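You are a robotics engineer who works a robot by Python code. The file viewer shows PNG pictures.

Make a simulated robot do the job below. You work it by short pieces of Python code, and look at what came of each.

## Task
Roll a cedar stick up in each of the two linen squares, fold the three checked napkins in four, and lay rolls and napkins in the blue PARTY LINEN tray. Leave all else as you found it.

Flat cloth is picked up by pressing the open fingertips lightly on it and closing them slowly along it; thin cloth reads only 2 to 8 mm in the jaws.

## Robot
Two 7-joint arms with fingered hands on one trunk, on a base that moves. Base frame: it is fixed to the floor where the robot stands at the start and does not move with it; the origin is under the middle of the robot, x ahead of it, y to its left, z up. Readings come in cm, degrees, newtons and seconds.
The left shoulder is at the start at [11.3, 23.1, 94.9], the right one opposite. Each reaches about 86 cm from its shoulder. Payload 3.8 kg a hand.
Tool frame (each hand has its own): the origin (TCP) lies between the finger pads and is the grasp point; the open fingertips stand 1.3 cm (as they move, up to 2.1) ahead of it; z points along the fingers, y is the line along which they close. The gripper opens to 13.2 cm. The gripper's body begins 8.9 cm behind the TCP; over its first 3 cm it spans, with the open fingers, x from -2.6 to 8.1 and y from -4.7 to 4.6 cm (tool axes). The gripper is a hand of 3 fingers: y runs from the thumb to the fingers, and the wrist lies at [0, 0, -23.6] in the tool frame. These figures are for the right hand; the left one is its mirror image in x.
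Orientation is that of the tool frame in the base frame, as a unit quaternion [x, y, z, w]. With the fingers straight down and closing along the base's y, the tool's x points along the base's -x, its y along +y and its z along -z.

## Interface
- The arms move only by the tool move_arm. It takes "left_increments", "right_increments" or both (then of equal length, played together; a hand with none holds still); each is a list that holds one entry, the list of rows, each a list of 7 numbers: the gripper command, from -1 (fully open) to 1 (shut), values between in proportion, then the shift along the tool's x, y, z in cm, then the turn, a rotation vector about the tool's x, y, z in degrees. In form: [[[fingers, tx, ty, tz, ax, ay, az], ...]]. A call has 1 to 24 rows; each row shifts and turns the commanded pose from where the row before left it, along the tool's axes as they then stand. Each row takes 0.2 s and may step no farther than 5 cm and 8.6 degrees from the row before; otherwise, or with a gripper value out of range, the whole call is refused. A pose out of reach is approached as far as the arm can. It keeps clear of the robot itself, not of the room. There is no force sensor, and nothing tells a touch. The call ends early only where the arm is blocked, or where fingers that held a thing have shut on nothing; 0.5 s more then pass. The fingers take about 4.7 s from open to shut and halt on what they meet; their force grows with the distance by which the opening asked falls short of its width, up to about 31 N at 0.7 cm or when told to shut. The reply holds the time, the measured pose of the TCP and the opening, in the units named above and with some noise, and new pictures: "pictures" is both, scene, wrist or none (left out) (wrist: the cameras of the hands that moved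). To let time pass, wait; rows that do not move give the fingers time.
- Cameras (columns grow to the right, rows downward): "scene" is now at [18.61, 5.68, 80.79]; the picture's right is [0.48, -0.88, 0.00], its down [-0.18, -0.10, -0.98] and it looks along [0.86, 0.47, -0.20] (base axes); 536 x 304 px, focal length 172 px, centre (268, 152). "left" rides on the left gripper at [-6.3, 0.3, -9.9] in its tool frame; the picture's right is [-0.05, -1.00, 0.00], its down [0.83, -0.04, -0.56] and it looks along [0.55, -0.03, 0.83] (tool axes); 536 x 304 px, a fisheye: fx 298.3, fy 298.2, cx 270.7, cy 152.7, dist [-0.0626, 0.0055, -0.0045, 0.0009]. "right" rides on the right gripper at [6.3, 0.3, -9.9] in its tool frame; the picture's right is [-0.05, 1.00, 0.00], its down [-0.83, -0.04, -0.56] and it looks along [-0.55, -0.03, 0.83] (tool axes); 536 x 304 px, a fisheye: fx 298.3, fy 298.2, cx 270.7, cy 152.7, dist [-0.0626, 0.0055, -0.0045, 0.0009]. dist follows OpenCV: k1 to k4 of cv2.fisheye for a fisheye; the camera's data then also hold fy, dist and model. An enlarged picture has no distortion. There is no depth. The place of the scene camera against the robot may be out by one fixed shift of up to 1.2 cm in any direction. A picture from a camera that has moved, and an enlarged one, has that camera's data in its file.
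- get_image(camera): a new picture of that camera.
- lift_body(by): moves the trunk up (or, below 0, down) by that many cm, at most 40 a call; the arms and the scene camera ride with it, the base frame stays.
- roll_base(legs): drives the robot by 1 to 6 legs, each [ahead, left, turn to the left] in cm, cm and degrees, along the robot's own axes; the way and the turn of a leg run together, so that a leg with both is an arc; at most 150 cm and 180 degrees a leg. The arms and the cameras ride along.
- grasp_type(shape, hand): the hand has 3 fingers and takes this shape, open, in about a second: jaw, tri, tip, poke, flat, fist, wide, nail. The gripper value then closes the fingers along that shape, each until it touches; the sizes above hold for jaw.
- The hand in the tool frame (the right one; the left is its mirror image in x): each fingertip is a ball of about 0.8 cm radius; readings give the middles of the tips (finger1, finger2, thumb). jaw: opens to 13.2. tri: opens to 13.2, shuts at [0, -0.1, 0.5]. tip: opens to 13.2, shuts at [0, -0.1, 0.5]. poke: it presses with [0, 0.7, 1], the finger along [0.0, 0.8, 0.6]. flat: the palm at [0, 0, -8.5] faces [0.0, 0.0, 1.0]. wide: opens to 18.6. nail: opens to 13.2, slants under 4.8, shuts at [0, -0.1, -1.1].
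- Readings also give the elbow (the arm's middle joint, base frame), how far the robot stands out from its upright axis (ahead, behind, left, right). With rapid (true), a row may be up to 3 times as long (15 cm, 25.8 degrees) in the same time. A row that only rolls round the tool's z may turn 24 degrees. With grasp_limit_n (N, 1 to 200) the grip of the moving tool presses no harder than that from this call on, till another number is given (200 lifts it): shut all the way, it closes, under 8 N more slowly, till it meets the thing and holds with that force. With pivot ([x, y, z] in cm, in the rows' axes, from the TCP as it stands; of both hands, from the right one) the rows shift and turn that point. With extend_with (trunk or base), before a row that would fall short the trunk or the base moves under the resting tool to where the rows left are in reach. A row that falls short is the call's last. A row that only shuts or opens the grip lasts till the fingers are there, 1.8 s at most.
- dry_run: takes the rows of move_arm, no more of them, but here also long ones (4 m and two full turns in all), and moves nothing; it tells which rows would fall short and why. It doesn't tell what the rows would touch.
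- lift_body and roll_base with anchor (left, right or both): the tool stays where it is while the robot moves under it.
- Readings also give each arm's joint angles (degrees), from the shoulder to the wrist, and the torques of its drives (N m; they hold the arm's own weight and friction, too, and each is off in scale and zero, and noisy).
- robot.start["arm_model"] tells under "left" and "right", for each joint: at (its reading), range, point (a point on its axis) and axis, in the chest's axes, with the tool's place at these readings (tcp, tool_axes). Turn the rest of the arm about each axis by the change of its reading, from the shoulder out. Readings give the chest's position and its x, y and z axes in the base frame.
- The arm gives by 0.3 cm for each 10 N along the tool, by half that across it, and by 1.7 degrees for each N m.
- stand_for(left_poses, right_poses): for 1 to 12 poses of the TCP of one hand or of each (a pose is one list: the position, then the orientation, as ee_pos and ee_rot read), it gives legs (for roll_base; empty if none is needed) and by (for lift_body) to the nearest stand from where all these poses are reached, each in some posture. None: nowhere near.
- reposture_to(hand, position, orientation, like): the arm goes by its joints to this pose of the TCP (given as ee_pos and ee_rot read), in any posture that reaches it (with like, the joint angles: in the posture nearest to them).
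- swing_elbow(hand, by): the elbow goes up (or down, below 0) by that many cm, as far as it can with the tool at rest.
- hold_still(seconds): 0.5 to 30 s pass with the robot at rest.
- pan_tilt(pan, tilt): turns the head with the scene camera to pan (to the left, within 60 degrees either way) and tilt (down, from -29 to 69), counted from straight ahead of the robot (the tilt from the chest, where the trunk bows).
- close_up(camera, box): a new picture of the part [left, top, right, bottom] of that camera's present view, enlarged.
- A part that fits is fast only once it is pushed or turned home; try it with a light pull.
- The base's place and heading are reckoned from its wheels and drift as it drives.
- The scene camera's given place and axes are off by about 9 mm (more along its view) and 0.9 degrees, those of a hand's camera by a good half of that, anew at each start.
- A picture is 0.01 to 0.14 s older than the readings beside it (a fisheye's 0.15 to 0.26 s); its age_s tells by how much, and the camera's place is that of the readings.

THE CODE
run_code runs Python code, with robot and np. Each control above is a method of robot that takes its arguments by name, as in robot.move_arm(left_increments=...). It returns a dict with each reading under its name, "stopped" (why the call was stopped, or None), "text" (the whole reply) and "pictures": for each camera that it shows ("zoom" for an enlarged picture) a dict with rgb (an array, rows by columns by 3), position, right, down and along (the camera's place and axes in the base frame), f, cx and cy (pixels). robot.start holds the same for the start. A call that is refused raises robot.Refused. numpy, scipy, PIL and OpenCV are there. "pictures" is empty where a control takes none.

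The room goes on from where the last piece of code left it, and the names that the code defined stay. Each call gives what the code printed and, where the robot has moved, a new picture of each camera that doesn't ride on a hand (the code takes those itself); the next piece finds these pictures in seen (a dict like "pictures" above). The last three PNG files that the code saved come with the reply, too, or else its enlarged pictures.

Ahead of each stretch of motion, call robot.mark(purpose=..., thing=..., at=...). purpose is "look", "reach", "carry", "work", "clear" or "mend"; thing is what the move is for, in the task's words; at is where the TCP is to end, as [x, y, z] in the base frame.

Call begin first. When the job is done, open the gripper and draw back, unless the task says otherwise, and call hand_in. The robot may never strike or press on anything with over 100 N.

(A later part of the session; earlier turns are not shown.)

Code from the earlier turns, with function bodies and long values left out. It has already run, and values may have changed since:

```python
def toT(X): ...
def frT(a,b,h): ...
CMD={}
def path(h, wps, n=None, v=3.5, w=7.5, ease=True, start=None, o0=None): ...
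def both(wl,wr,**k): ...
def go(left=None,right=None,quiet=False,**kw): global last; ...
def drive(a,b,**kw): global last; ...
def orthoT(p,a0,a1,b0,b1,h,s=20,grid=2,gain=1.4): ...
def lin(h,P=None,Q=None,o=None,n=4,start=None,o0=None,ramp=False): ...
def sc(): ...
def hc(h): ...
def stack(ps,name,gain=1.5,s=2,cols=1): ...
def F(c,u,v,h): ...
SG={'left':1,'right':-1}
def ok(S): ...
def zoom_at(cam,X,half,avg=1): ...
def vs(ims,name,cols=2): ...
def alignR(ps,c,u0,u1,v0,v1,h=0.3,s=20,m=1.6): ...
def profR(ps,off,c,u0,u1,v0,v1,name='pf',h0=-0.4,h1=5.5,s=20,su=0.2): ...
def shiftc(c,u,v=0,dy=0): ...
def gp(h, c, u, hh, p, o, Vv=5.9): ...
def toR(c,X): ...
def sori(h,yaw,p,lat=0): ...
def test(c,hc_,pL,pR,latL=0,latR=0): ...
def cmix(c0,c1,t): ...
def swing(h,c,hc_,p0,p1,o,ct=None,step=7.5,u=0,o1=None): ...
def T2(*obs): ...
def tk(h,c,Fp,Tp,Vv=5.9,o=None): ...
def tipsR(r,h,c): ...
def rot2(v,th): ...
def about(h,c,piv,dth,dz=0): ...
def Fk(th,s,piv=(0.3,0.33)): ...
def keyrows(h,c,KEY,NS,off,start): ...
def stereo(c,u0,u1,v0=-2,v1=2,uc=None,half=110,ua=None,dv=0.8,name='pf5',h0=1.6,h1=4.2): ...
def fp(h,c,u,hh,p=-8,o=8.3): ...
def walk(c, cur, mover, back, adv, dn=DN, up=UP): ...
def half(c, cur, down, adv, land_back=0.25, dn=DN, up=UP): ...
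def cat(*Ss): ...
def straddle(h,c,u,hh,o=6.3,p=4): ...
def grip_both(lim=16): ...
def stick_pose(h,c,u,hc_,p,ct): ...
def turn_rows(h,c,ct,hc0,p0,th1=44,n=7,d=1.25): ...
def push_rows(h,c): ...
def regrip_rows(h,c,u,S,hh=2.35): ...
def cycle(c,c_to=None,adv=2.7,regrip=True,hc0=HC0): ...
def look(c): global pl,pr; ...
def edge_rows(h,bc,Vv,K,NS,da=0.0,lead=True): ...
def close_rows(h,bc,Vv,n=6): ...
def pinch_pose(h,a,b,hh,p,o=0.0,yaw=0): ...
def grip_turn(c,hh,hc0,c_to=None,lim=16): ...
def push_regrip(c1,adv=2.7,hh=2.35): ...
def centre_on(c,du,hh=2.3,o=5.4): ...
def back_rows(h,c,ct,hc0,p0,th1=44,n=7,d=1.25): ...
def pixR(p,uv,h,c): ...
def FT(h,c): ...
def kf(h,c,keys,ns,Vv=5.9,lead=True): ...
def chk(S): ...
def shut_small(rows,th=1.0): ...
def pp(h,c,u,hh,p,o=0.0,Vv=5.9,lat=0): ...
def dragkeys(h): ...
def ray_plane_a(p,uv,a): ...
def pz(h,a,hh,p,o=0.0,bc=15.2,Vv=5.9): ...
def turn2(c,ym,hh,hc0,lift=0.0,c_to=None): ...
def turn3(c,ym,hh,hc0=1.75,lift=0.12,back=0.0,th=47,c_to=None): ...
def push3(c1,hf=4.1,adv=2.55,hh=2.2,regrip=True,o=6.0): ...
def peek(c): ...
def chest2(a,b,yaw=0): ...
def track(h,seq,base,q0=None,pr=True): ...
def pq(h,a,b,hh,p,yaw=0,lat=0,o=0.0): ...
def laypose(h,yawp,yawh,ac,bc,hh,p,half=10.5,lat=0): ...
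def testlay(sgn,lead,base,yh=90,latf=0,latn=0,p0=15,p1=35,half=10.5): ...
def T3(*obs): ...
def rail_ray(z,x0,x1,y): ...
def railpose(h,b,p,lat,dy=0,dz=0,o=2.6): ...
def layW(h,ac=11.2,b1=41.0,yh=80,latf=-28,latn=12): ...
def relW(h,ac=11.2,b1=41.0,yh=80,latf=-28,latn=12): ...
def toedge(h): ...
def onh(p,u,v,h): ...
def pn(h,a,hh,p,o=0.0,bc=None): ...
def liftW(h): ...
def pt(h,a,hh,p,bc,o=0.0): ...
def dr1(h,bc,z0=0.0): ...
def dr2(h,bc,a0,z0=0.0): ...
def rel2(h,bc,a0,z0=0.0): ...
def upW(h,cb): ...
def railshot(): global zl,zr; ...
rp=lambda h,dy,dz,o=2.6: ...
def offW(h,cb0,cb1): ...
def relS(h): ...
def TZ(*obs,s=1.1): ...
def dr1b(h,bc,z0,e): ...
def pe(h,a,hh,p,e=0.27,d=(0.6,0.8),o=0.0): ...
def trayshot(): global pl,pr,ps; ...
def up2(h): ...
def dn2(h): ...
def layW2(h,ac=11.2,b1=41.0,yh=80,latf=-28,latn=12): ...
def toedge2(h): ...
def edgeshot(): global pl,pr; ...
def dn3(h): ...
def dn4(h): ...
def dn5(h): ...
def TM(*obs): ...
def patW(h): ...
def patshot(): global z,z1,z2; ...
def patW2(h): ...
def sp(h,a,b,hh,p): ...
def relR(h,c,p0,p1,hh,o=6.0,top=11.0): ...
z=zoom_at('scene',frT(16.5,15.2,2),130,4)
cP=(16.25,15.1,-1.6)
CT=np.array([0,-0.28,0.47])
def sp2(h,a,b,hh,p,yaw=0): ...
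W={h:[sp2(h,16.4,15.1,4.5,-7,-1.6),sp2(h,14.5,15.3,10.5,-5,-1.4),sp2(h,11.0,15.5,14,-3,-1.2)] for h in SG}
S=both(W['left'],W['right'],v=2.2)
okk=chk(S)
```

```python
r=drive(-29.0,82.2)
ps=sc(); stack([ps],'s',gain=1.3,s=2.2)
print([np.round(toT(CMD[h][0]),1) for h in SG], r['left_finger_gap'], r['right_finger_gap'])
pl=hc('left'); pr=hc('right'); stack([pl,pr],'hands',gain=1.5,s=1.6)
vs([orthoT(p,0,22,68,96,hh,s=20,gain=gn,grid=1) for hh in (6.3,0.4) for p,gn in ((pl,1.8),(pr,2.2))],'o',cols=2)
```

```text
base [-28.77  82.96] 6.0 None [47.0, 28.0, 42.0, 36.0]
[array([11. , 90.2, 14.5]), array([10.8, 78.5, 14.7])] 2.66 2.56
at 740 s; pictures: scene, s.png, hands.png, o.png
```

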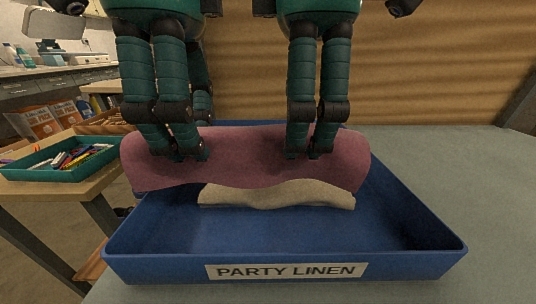

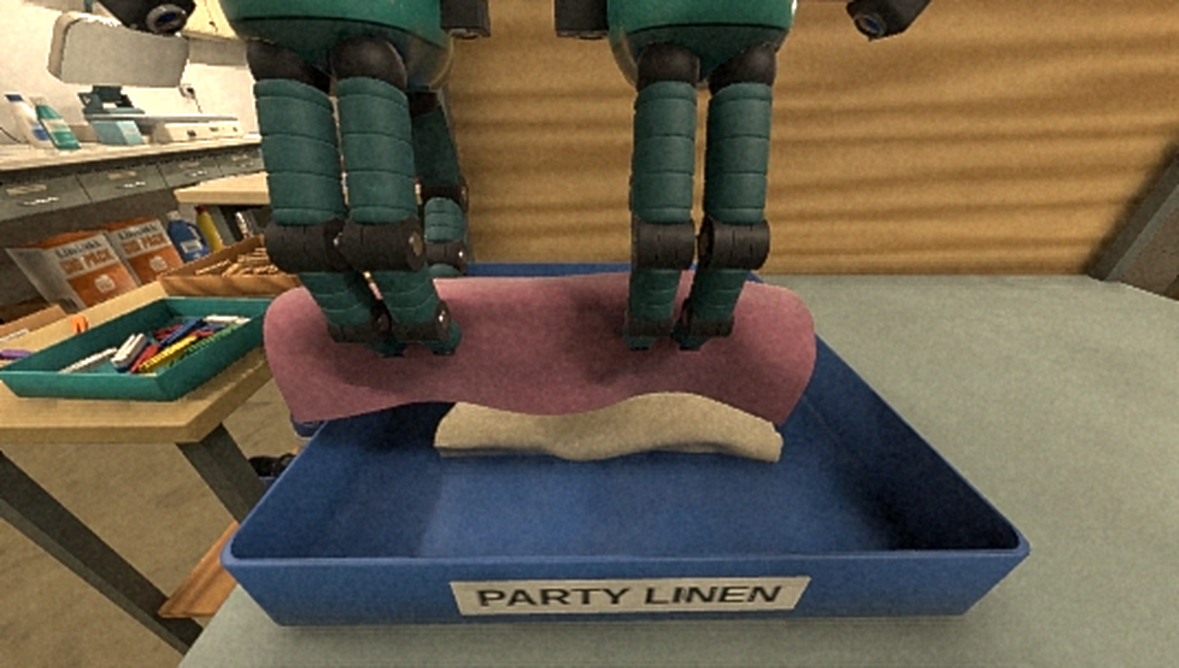

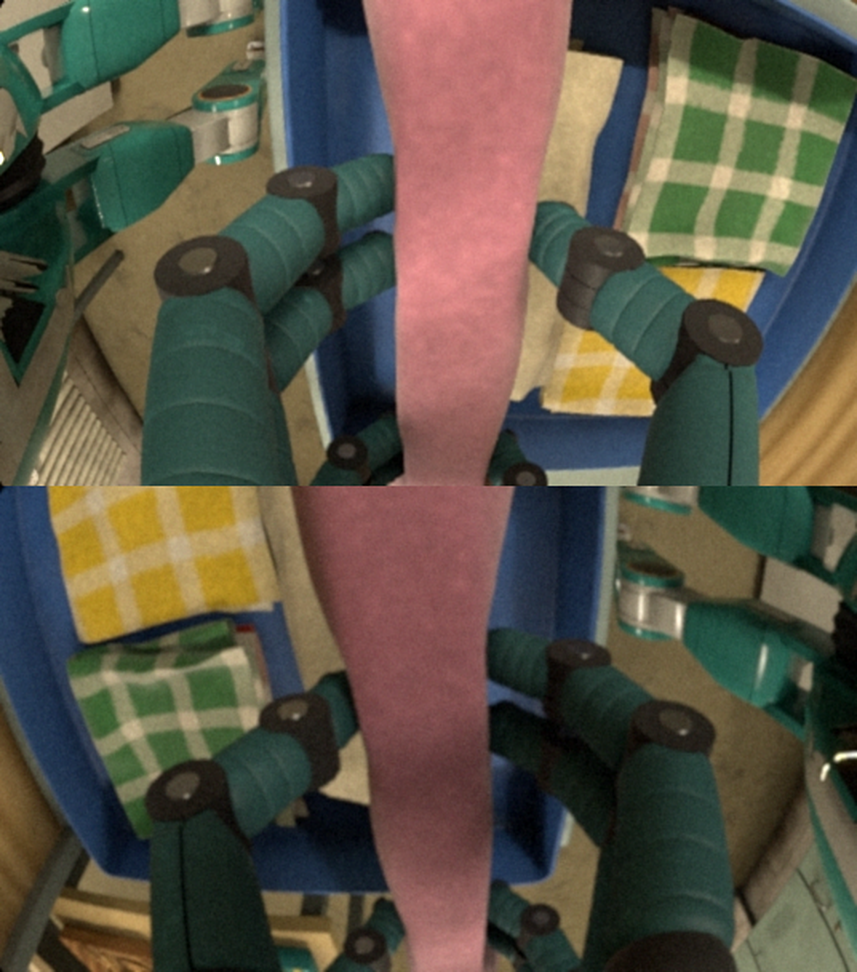

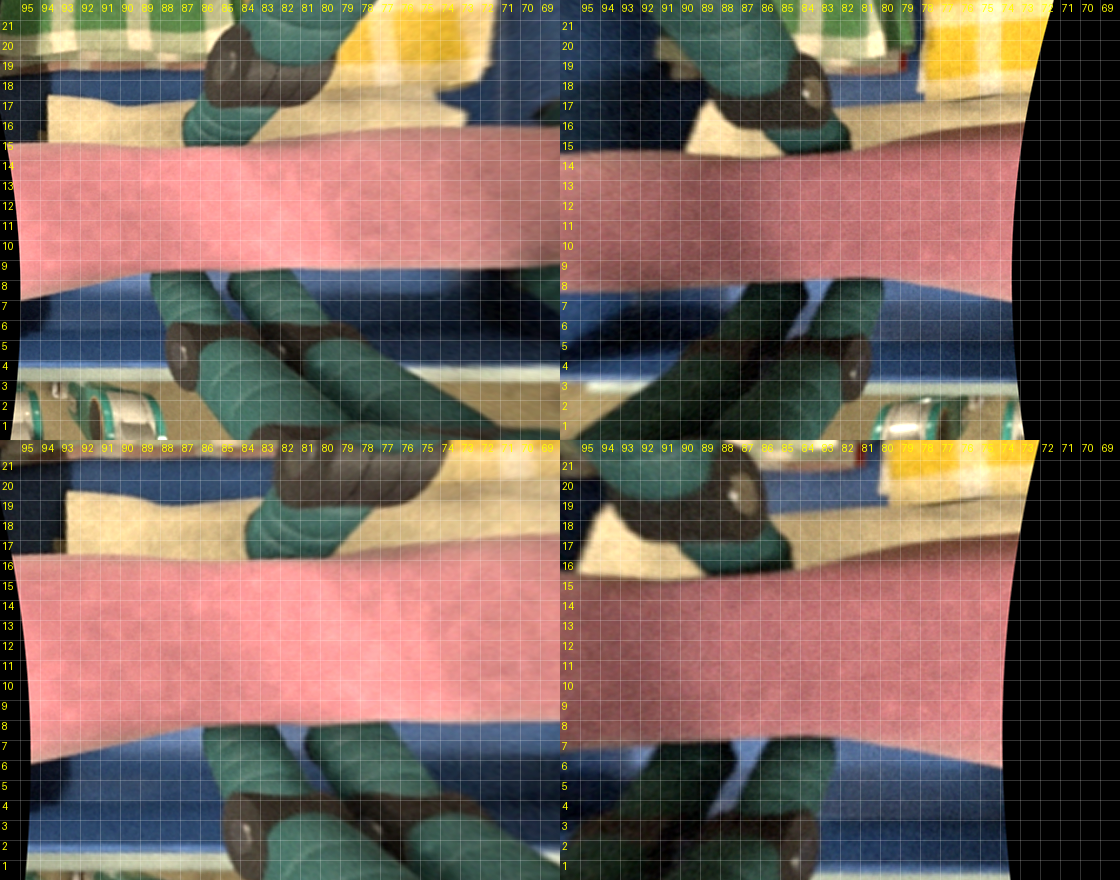

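```python
bP=81.3
W={h:[sp2(h,11.2,82.0,9.5,-3,-1.0),sp2(h,11.6,bP,5.9,-2,-1.0),sp2(h,11.0,bP,4.3,-2,-1.0),sp2(h,10.2,bP,3.1,-3,-1.0),sp2(h,9.65,bP,2.5,-4,-1.0)] for h in SG}
S=both(W['left'],W['right'],v=1.4)
okk=chk(S); print(okk)
if okk:
    r=go(**S)
    z=zoom_at('scene',frT(11,81,2),130,4); stack([z],'z',gain=1.5,s=2.2); look((9.65,bP,0))
```

```text
left 12 max step 1.26 0.8
right 12 max step 1.25 0.8
True
left T [ 9.55 87.15  3.  ] err [ 0.04 -0.06  0.01] rot err 0.2 gap 2.66 q [94.6, 38.0, -95.2, 103.6, 89.0, -67.9, -96.8] 
   tips [[-1.2, 2.03, 0.63], [1.21, 2.01, 0.55], [-0.01, -2.63, 0.46]] tipH [2.51 2.59 2.36] tq [15.23, 2.93, 5.41, 0.89, 0.2, -0.3, 0.02]
right T [ 9.02 75.4   3.26] err [-0.03 -0.01 -0.01] rot err 0.3 gap 2.56 q [110.6, 39.0, -116.6, 108.2, 99.6, -49.1, -96.6] 
   tips [[1.19, 2.04, 0.52], [-1.17, 1.99, 0.5], [-0.02, -2.5, 0.54]] tipH [2.88 2.89 2.55] tq [15.42, 4.88, 4.81, -1.59, 0.01, -0.16, 0.0]
t 742.4 stopped None chest [1.42, 46.83, 117.42]
at 742 s; pictures: scene, z.png, hands.png, ort.png
```

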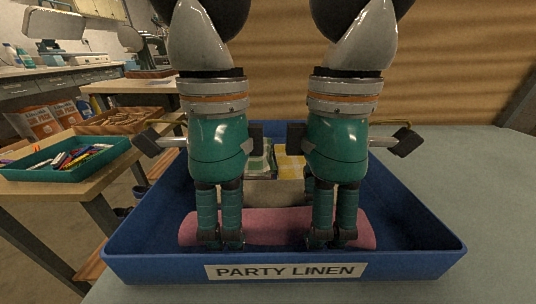

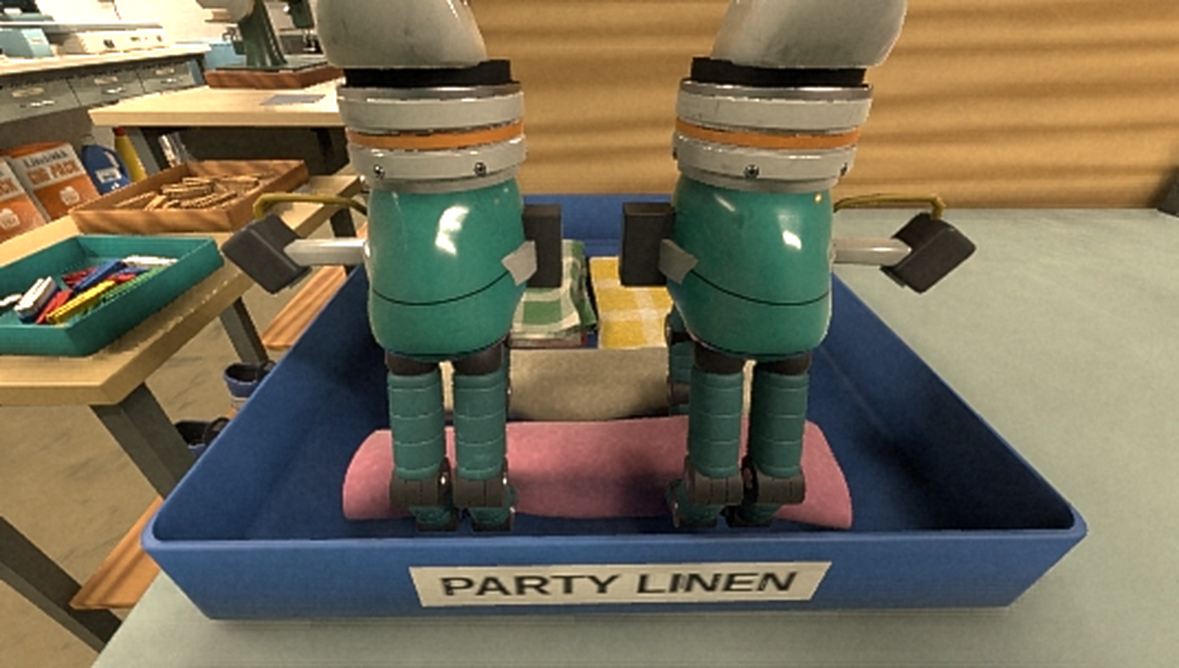

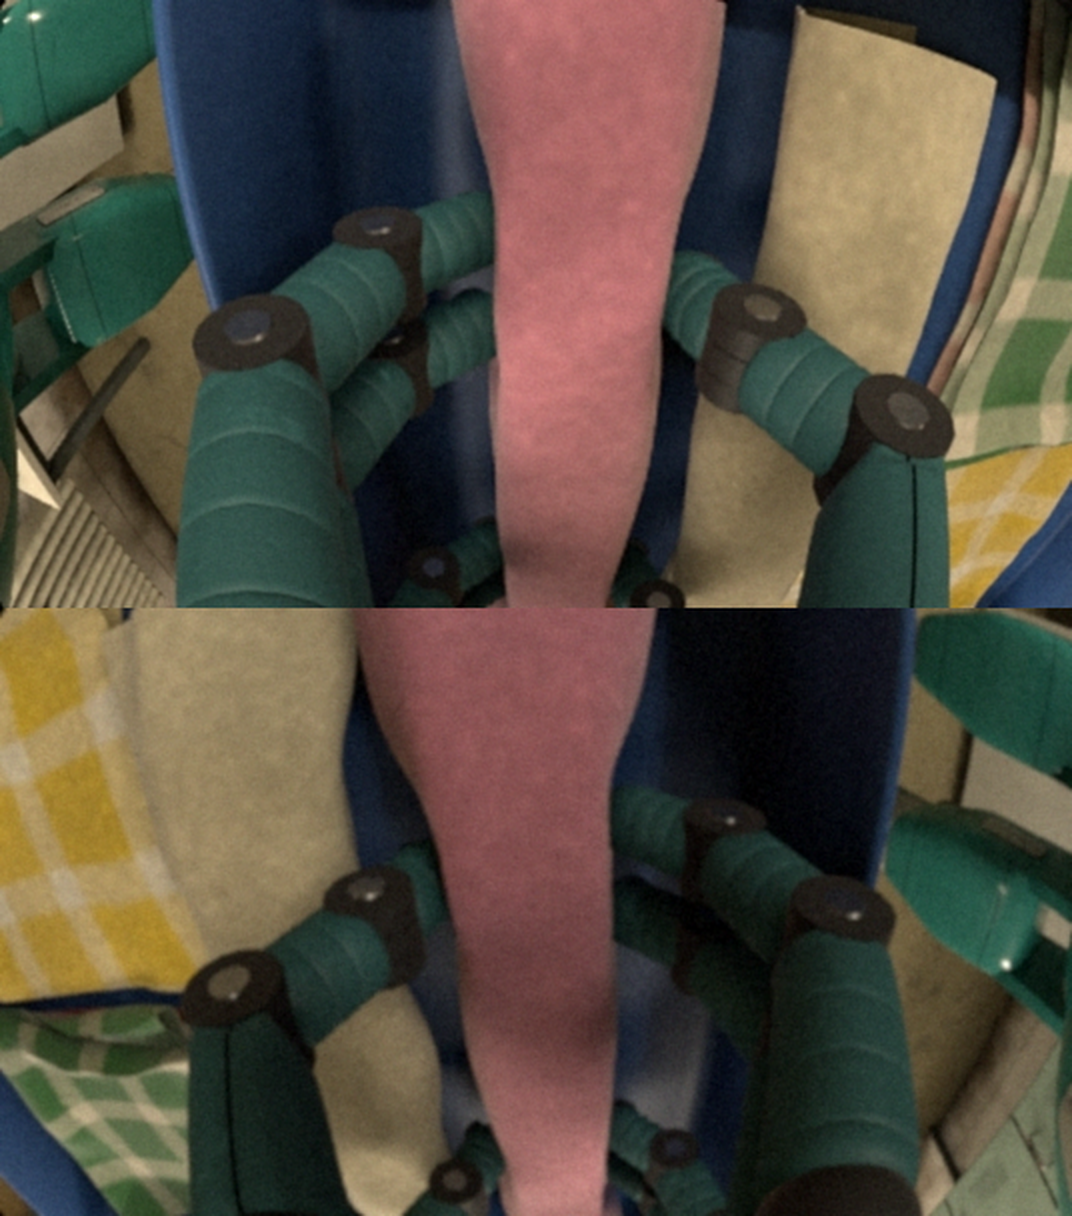

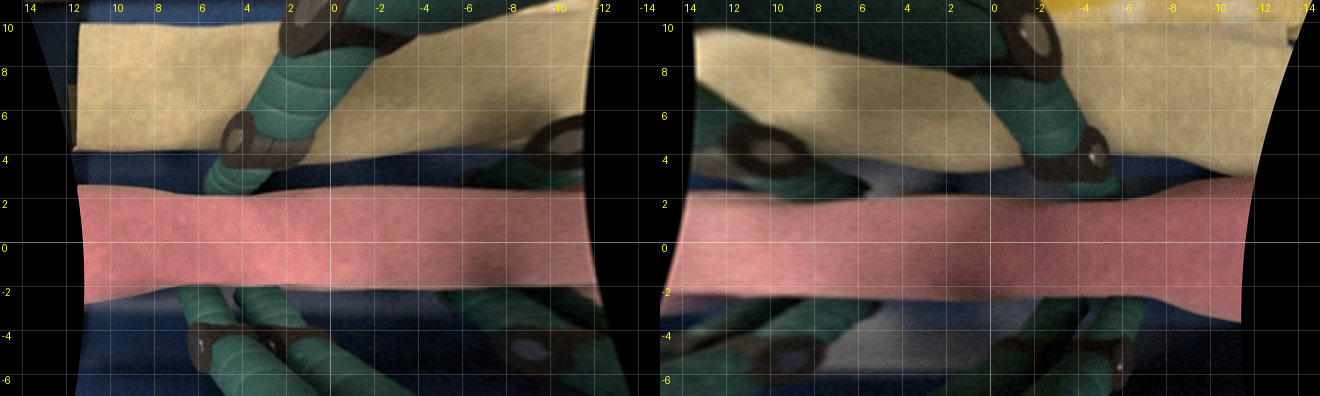

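```python
robot.mark(purpose='clear',thing='pink linen roll',at=[float(x) for x in frT(10,bP,30)])
def relP(h):
    a=sp2(h,9.65,bP,2.35,-4,-1.0); b=sp2(h,10.0,bP,2.45,-4,-1.0)
    s=lin(h,a[0],a[1],0,n=1)+lin(h,b[0],b[1],4.3,n=4,start=a[:2],o0=4.3)
    w=[(*sp2(h,10.1,bP,4.5,-4,-1.0)[:2],5.0),(*sp2(h,10.1,bP,9,-3,-1.0)[:2],5.6),pq(h,11,bP+SG[h]*10,18,4,0,4,7.0),pq(h,10,bP+SG[h]*16,28,12,0,8,9.0)]
    return s+path(h,w,n=14,start=b[:2],o0=4.3)
S={h:relP(h) for h in SG}
okk=chk(S); print(okk)
if okk:
    r=go(**S)
    z=zoom_at('scene',frT(18,81,2),130,6); stack([z],'z',gain=1.5,s=2.2)
    pl=hc('left'); pr=hc('right'); stack([pl,pr],'hands',gain=1.5,s=2)
```

```text
left 19 max step 2.79 2.09
right 19 max step 2.78 2.12
True
left T [ 9.91 97.25 28.5 ] err [ 0.01 -0.12  0.02] rot err 0.1 gap 8.84 q [113.1, 75.7, -78.3, 127.5, 104.4, -76.5, -104.0] 
   tips [[-1.2, 5.34, 0.52], [1.23, 5.26, 0.55], [-0.01, -5.44, 0.4]] tipH [26.73 27.05 29.23] tq [11.84, 0.57, 5.17, -1.29, -0.24, -0.07, 0.1]
right T [ 9.92 65.14 28.53] err [ 0.02 -0.09  0.05] rot err 0.1 gap 8.9 q [136.6, 81.0, -108.7, 128.3, 110.3, -64.3, -113.7] 
   tips [[1.22, 5.32, 0.42], [-1.18, 5.28, 0.55], [0.0, -5.35, 0.39]] tipH [26.86 27.07 29.25] tq [9.98, -1.39, 5.36, -3.82, -0.09, 0.18, 0.04]
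t 747.4 stopped None chest [1.52, 46.84, 117.32]
at 747 s; pictures: scene, z.png, hands.png
```

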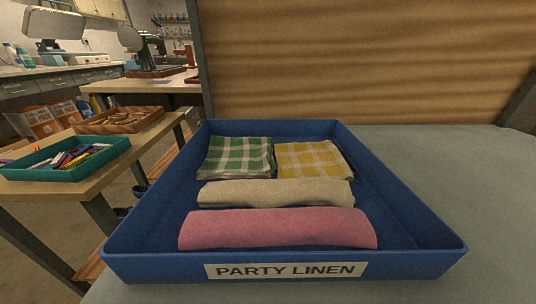

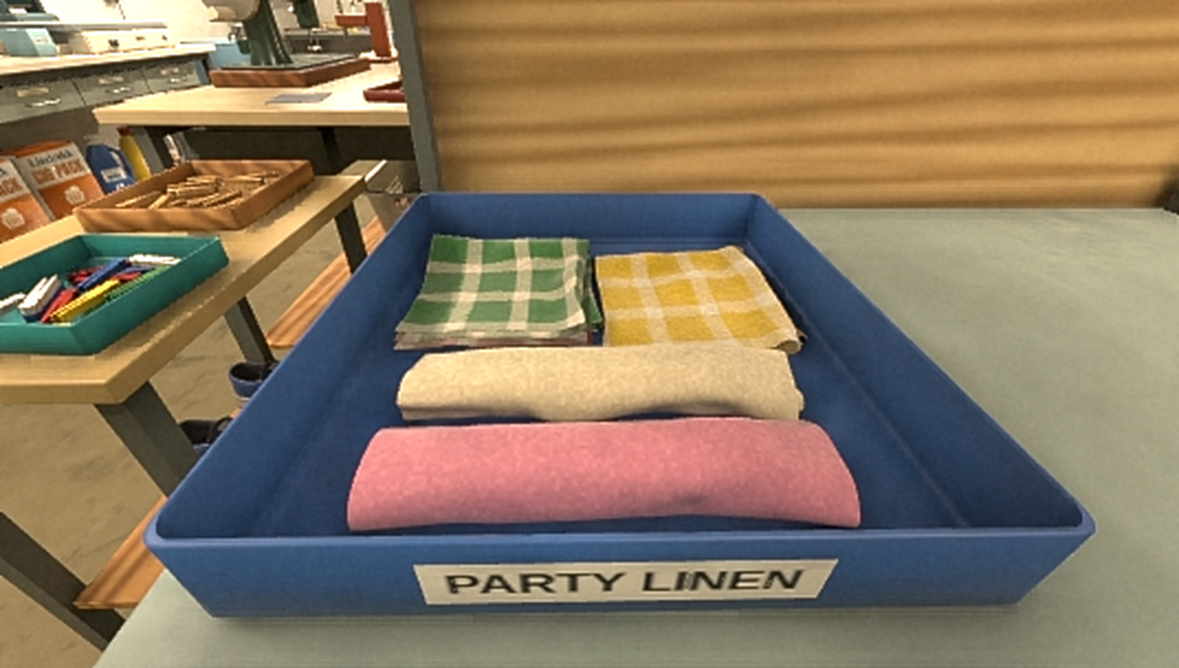

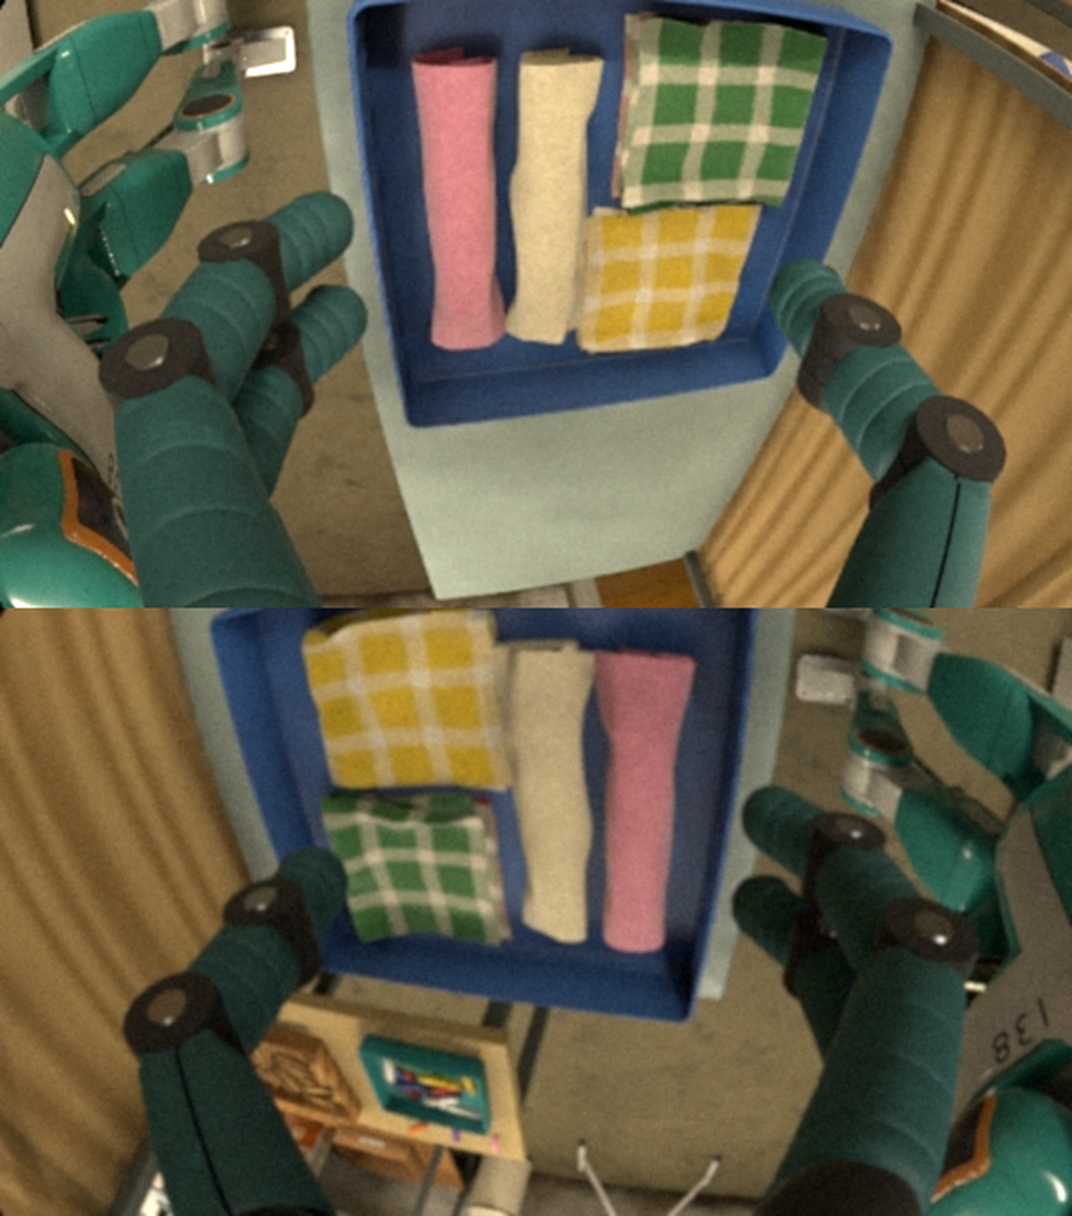

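```python
z1=zoom_at('left',frT(13.5,93,2),45,8); z2=zoom_at('right',frT(14.5,70,2),45,8); z3=zoom_at('left',frT(14.5,70,2),40,8); z4=zoom_at('scene',frT(16,69,2),30,8)
stack([z1,z2['rgb']*1.3,z3,z4],'z',gain=1.7,s=1.1,cols=2)
za=zoom_at('left',frT(20,82,2),135,6); zb=zoom_at('right',frT(20,80,2),135,6)
vs([orthoT(p,2,41,62,101,1.8,s=16,gain=gn) for p,gn in ((za,1.5),(zb,1.9))],'o',cols=2)
```

```text
at 747 s; pictures: z.png, o.png
```

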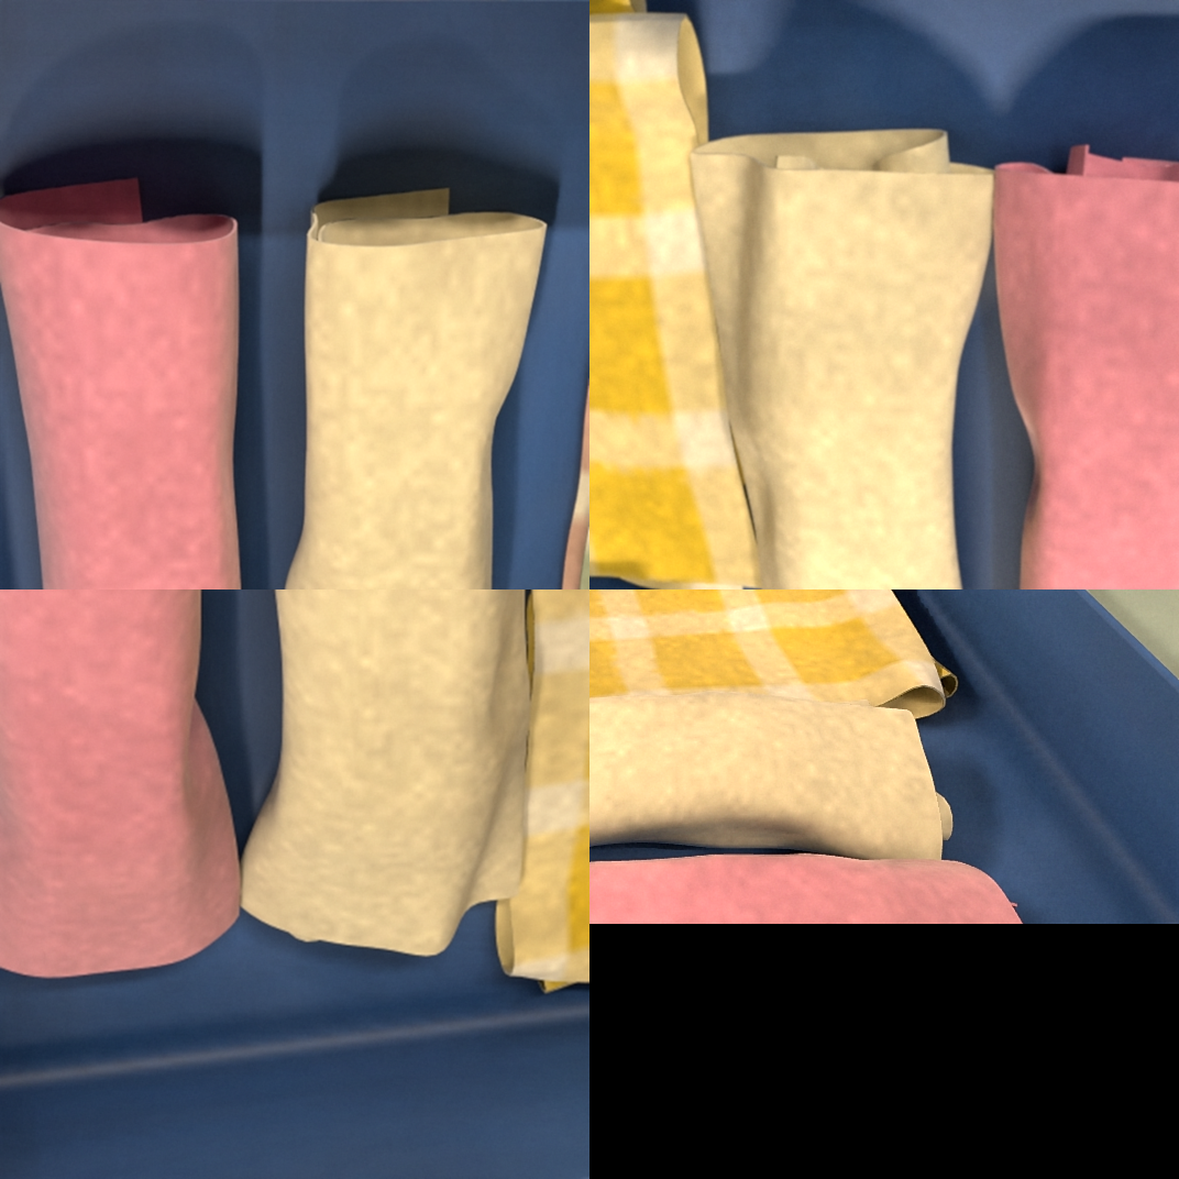

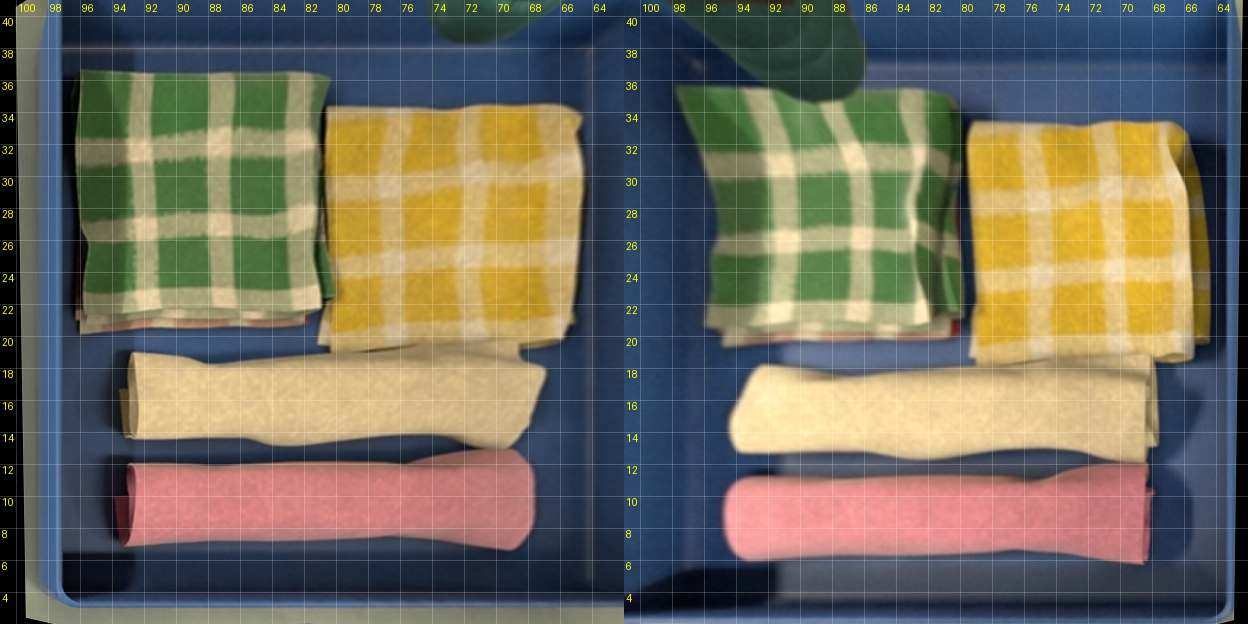

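Request:
hand_in()

```text
Handed in.
```

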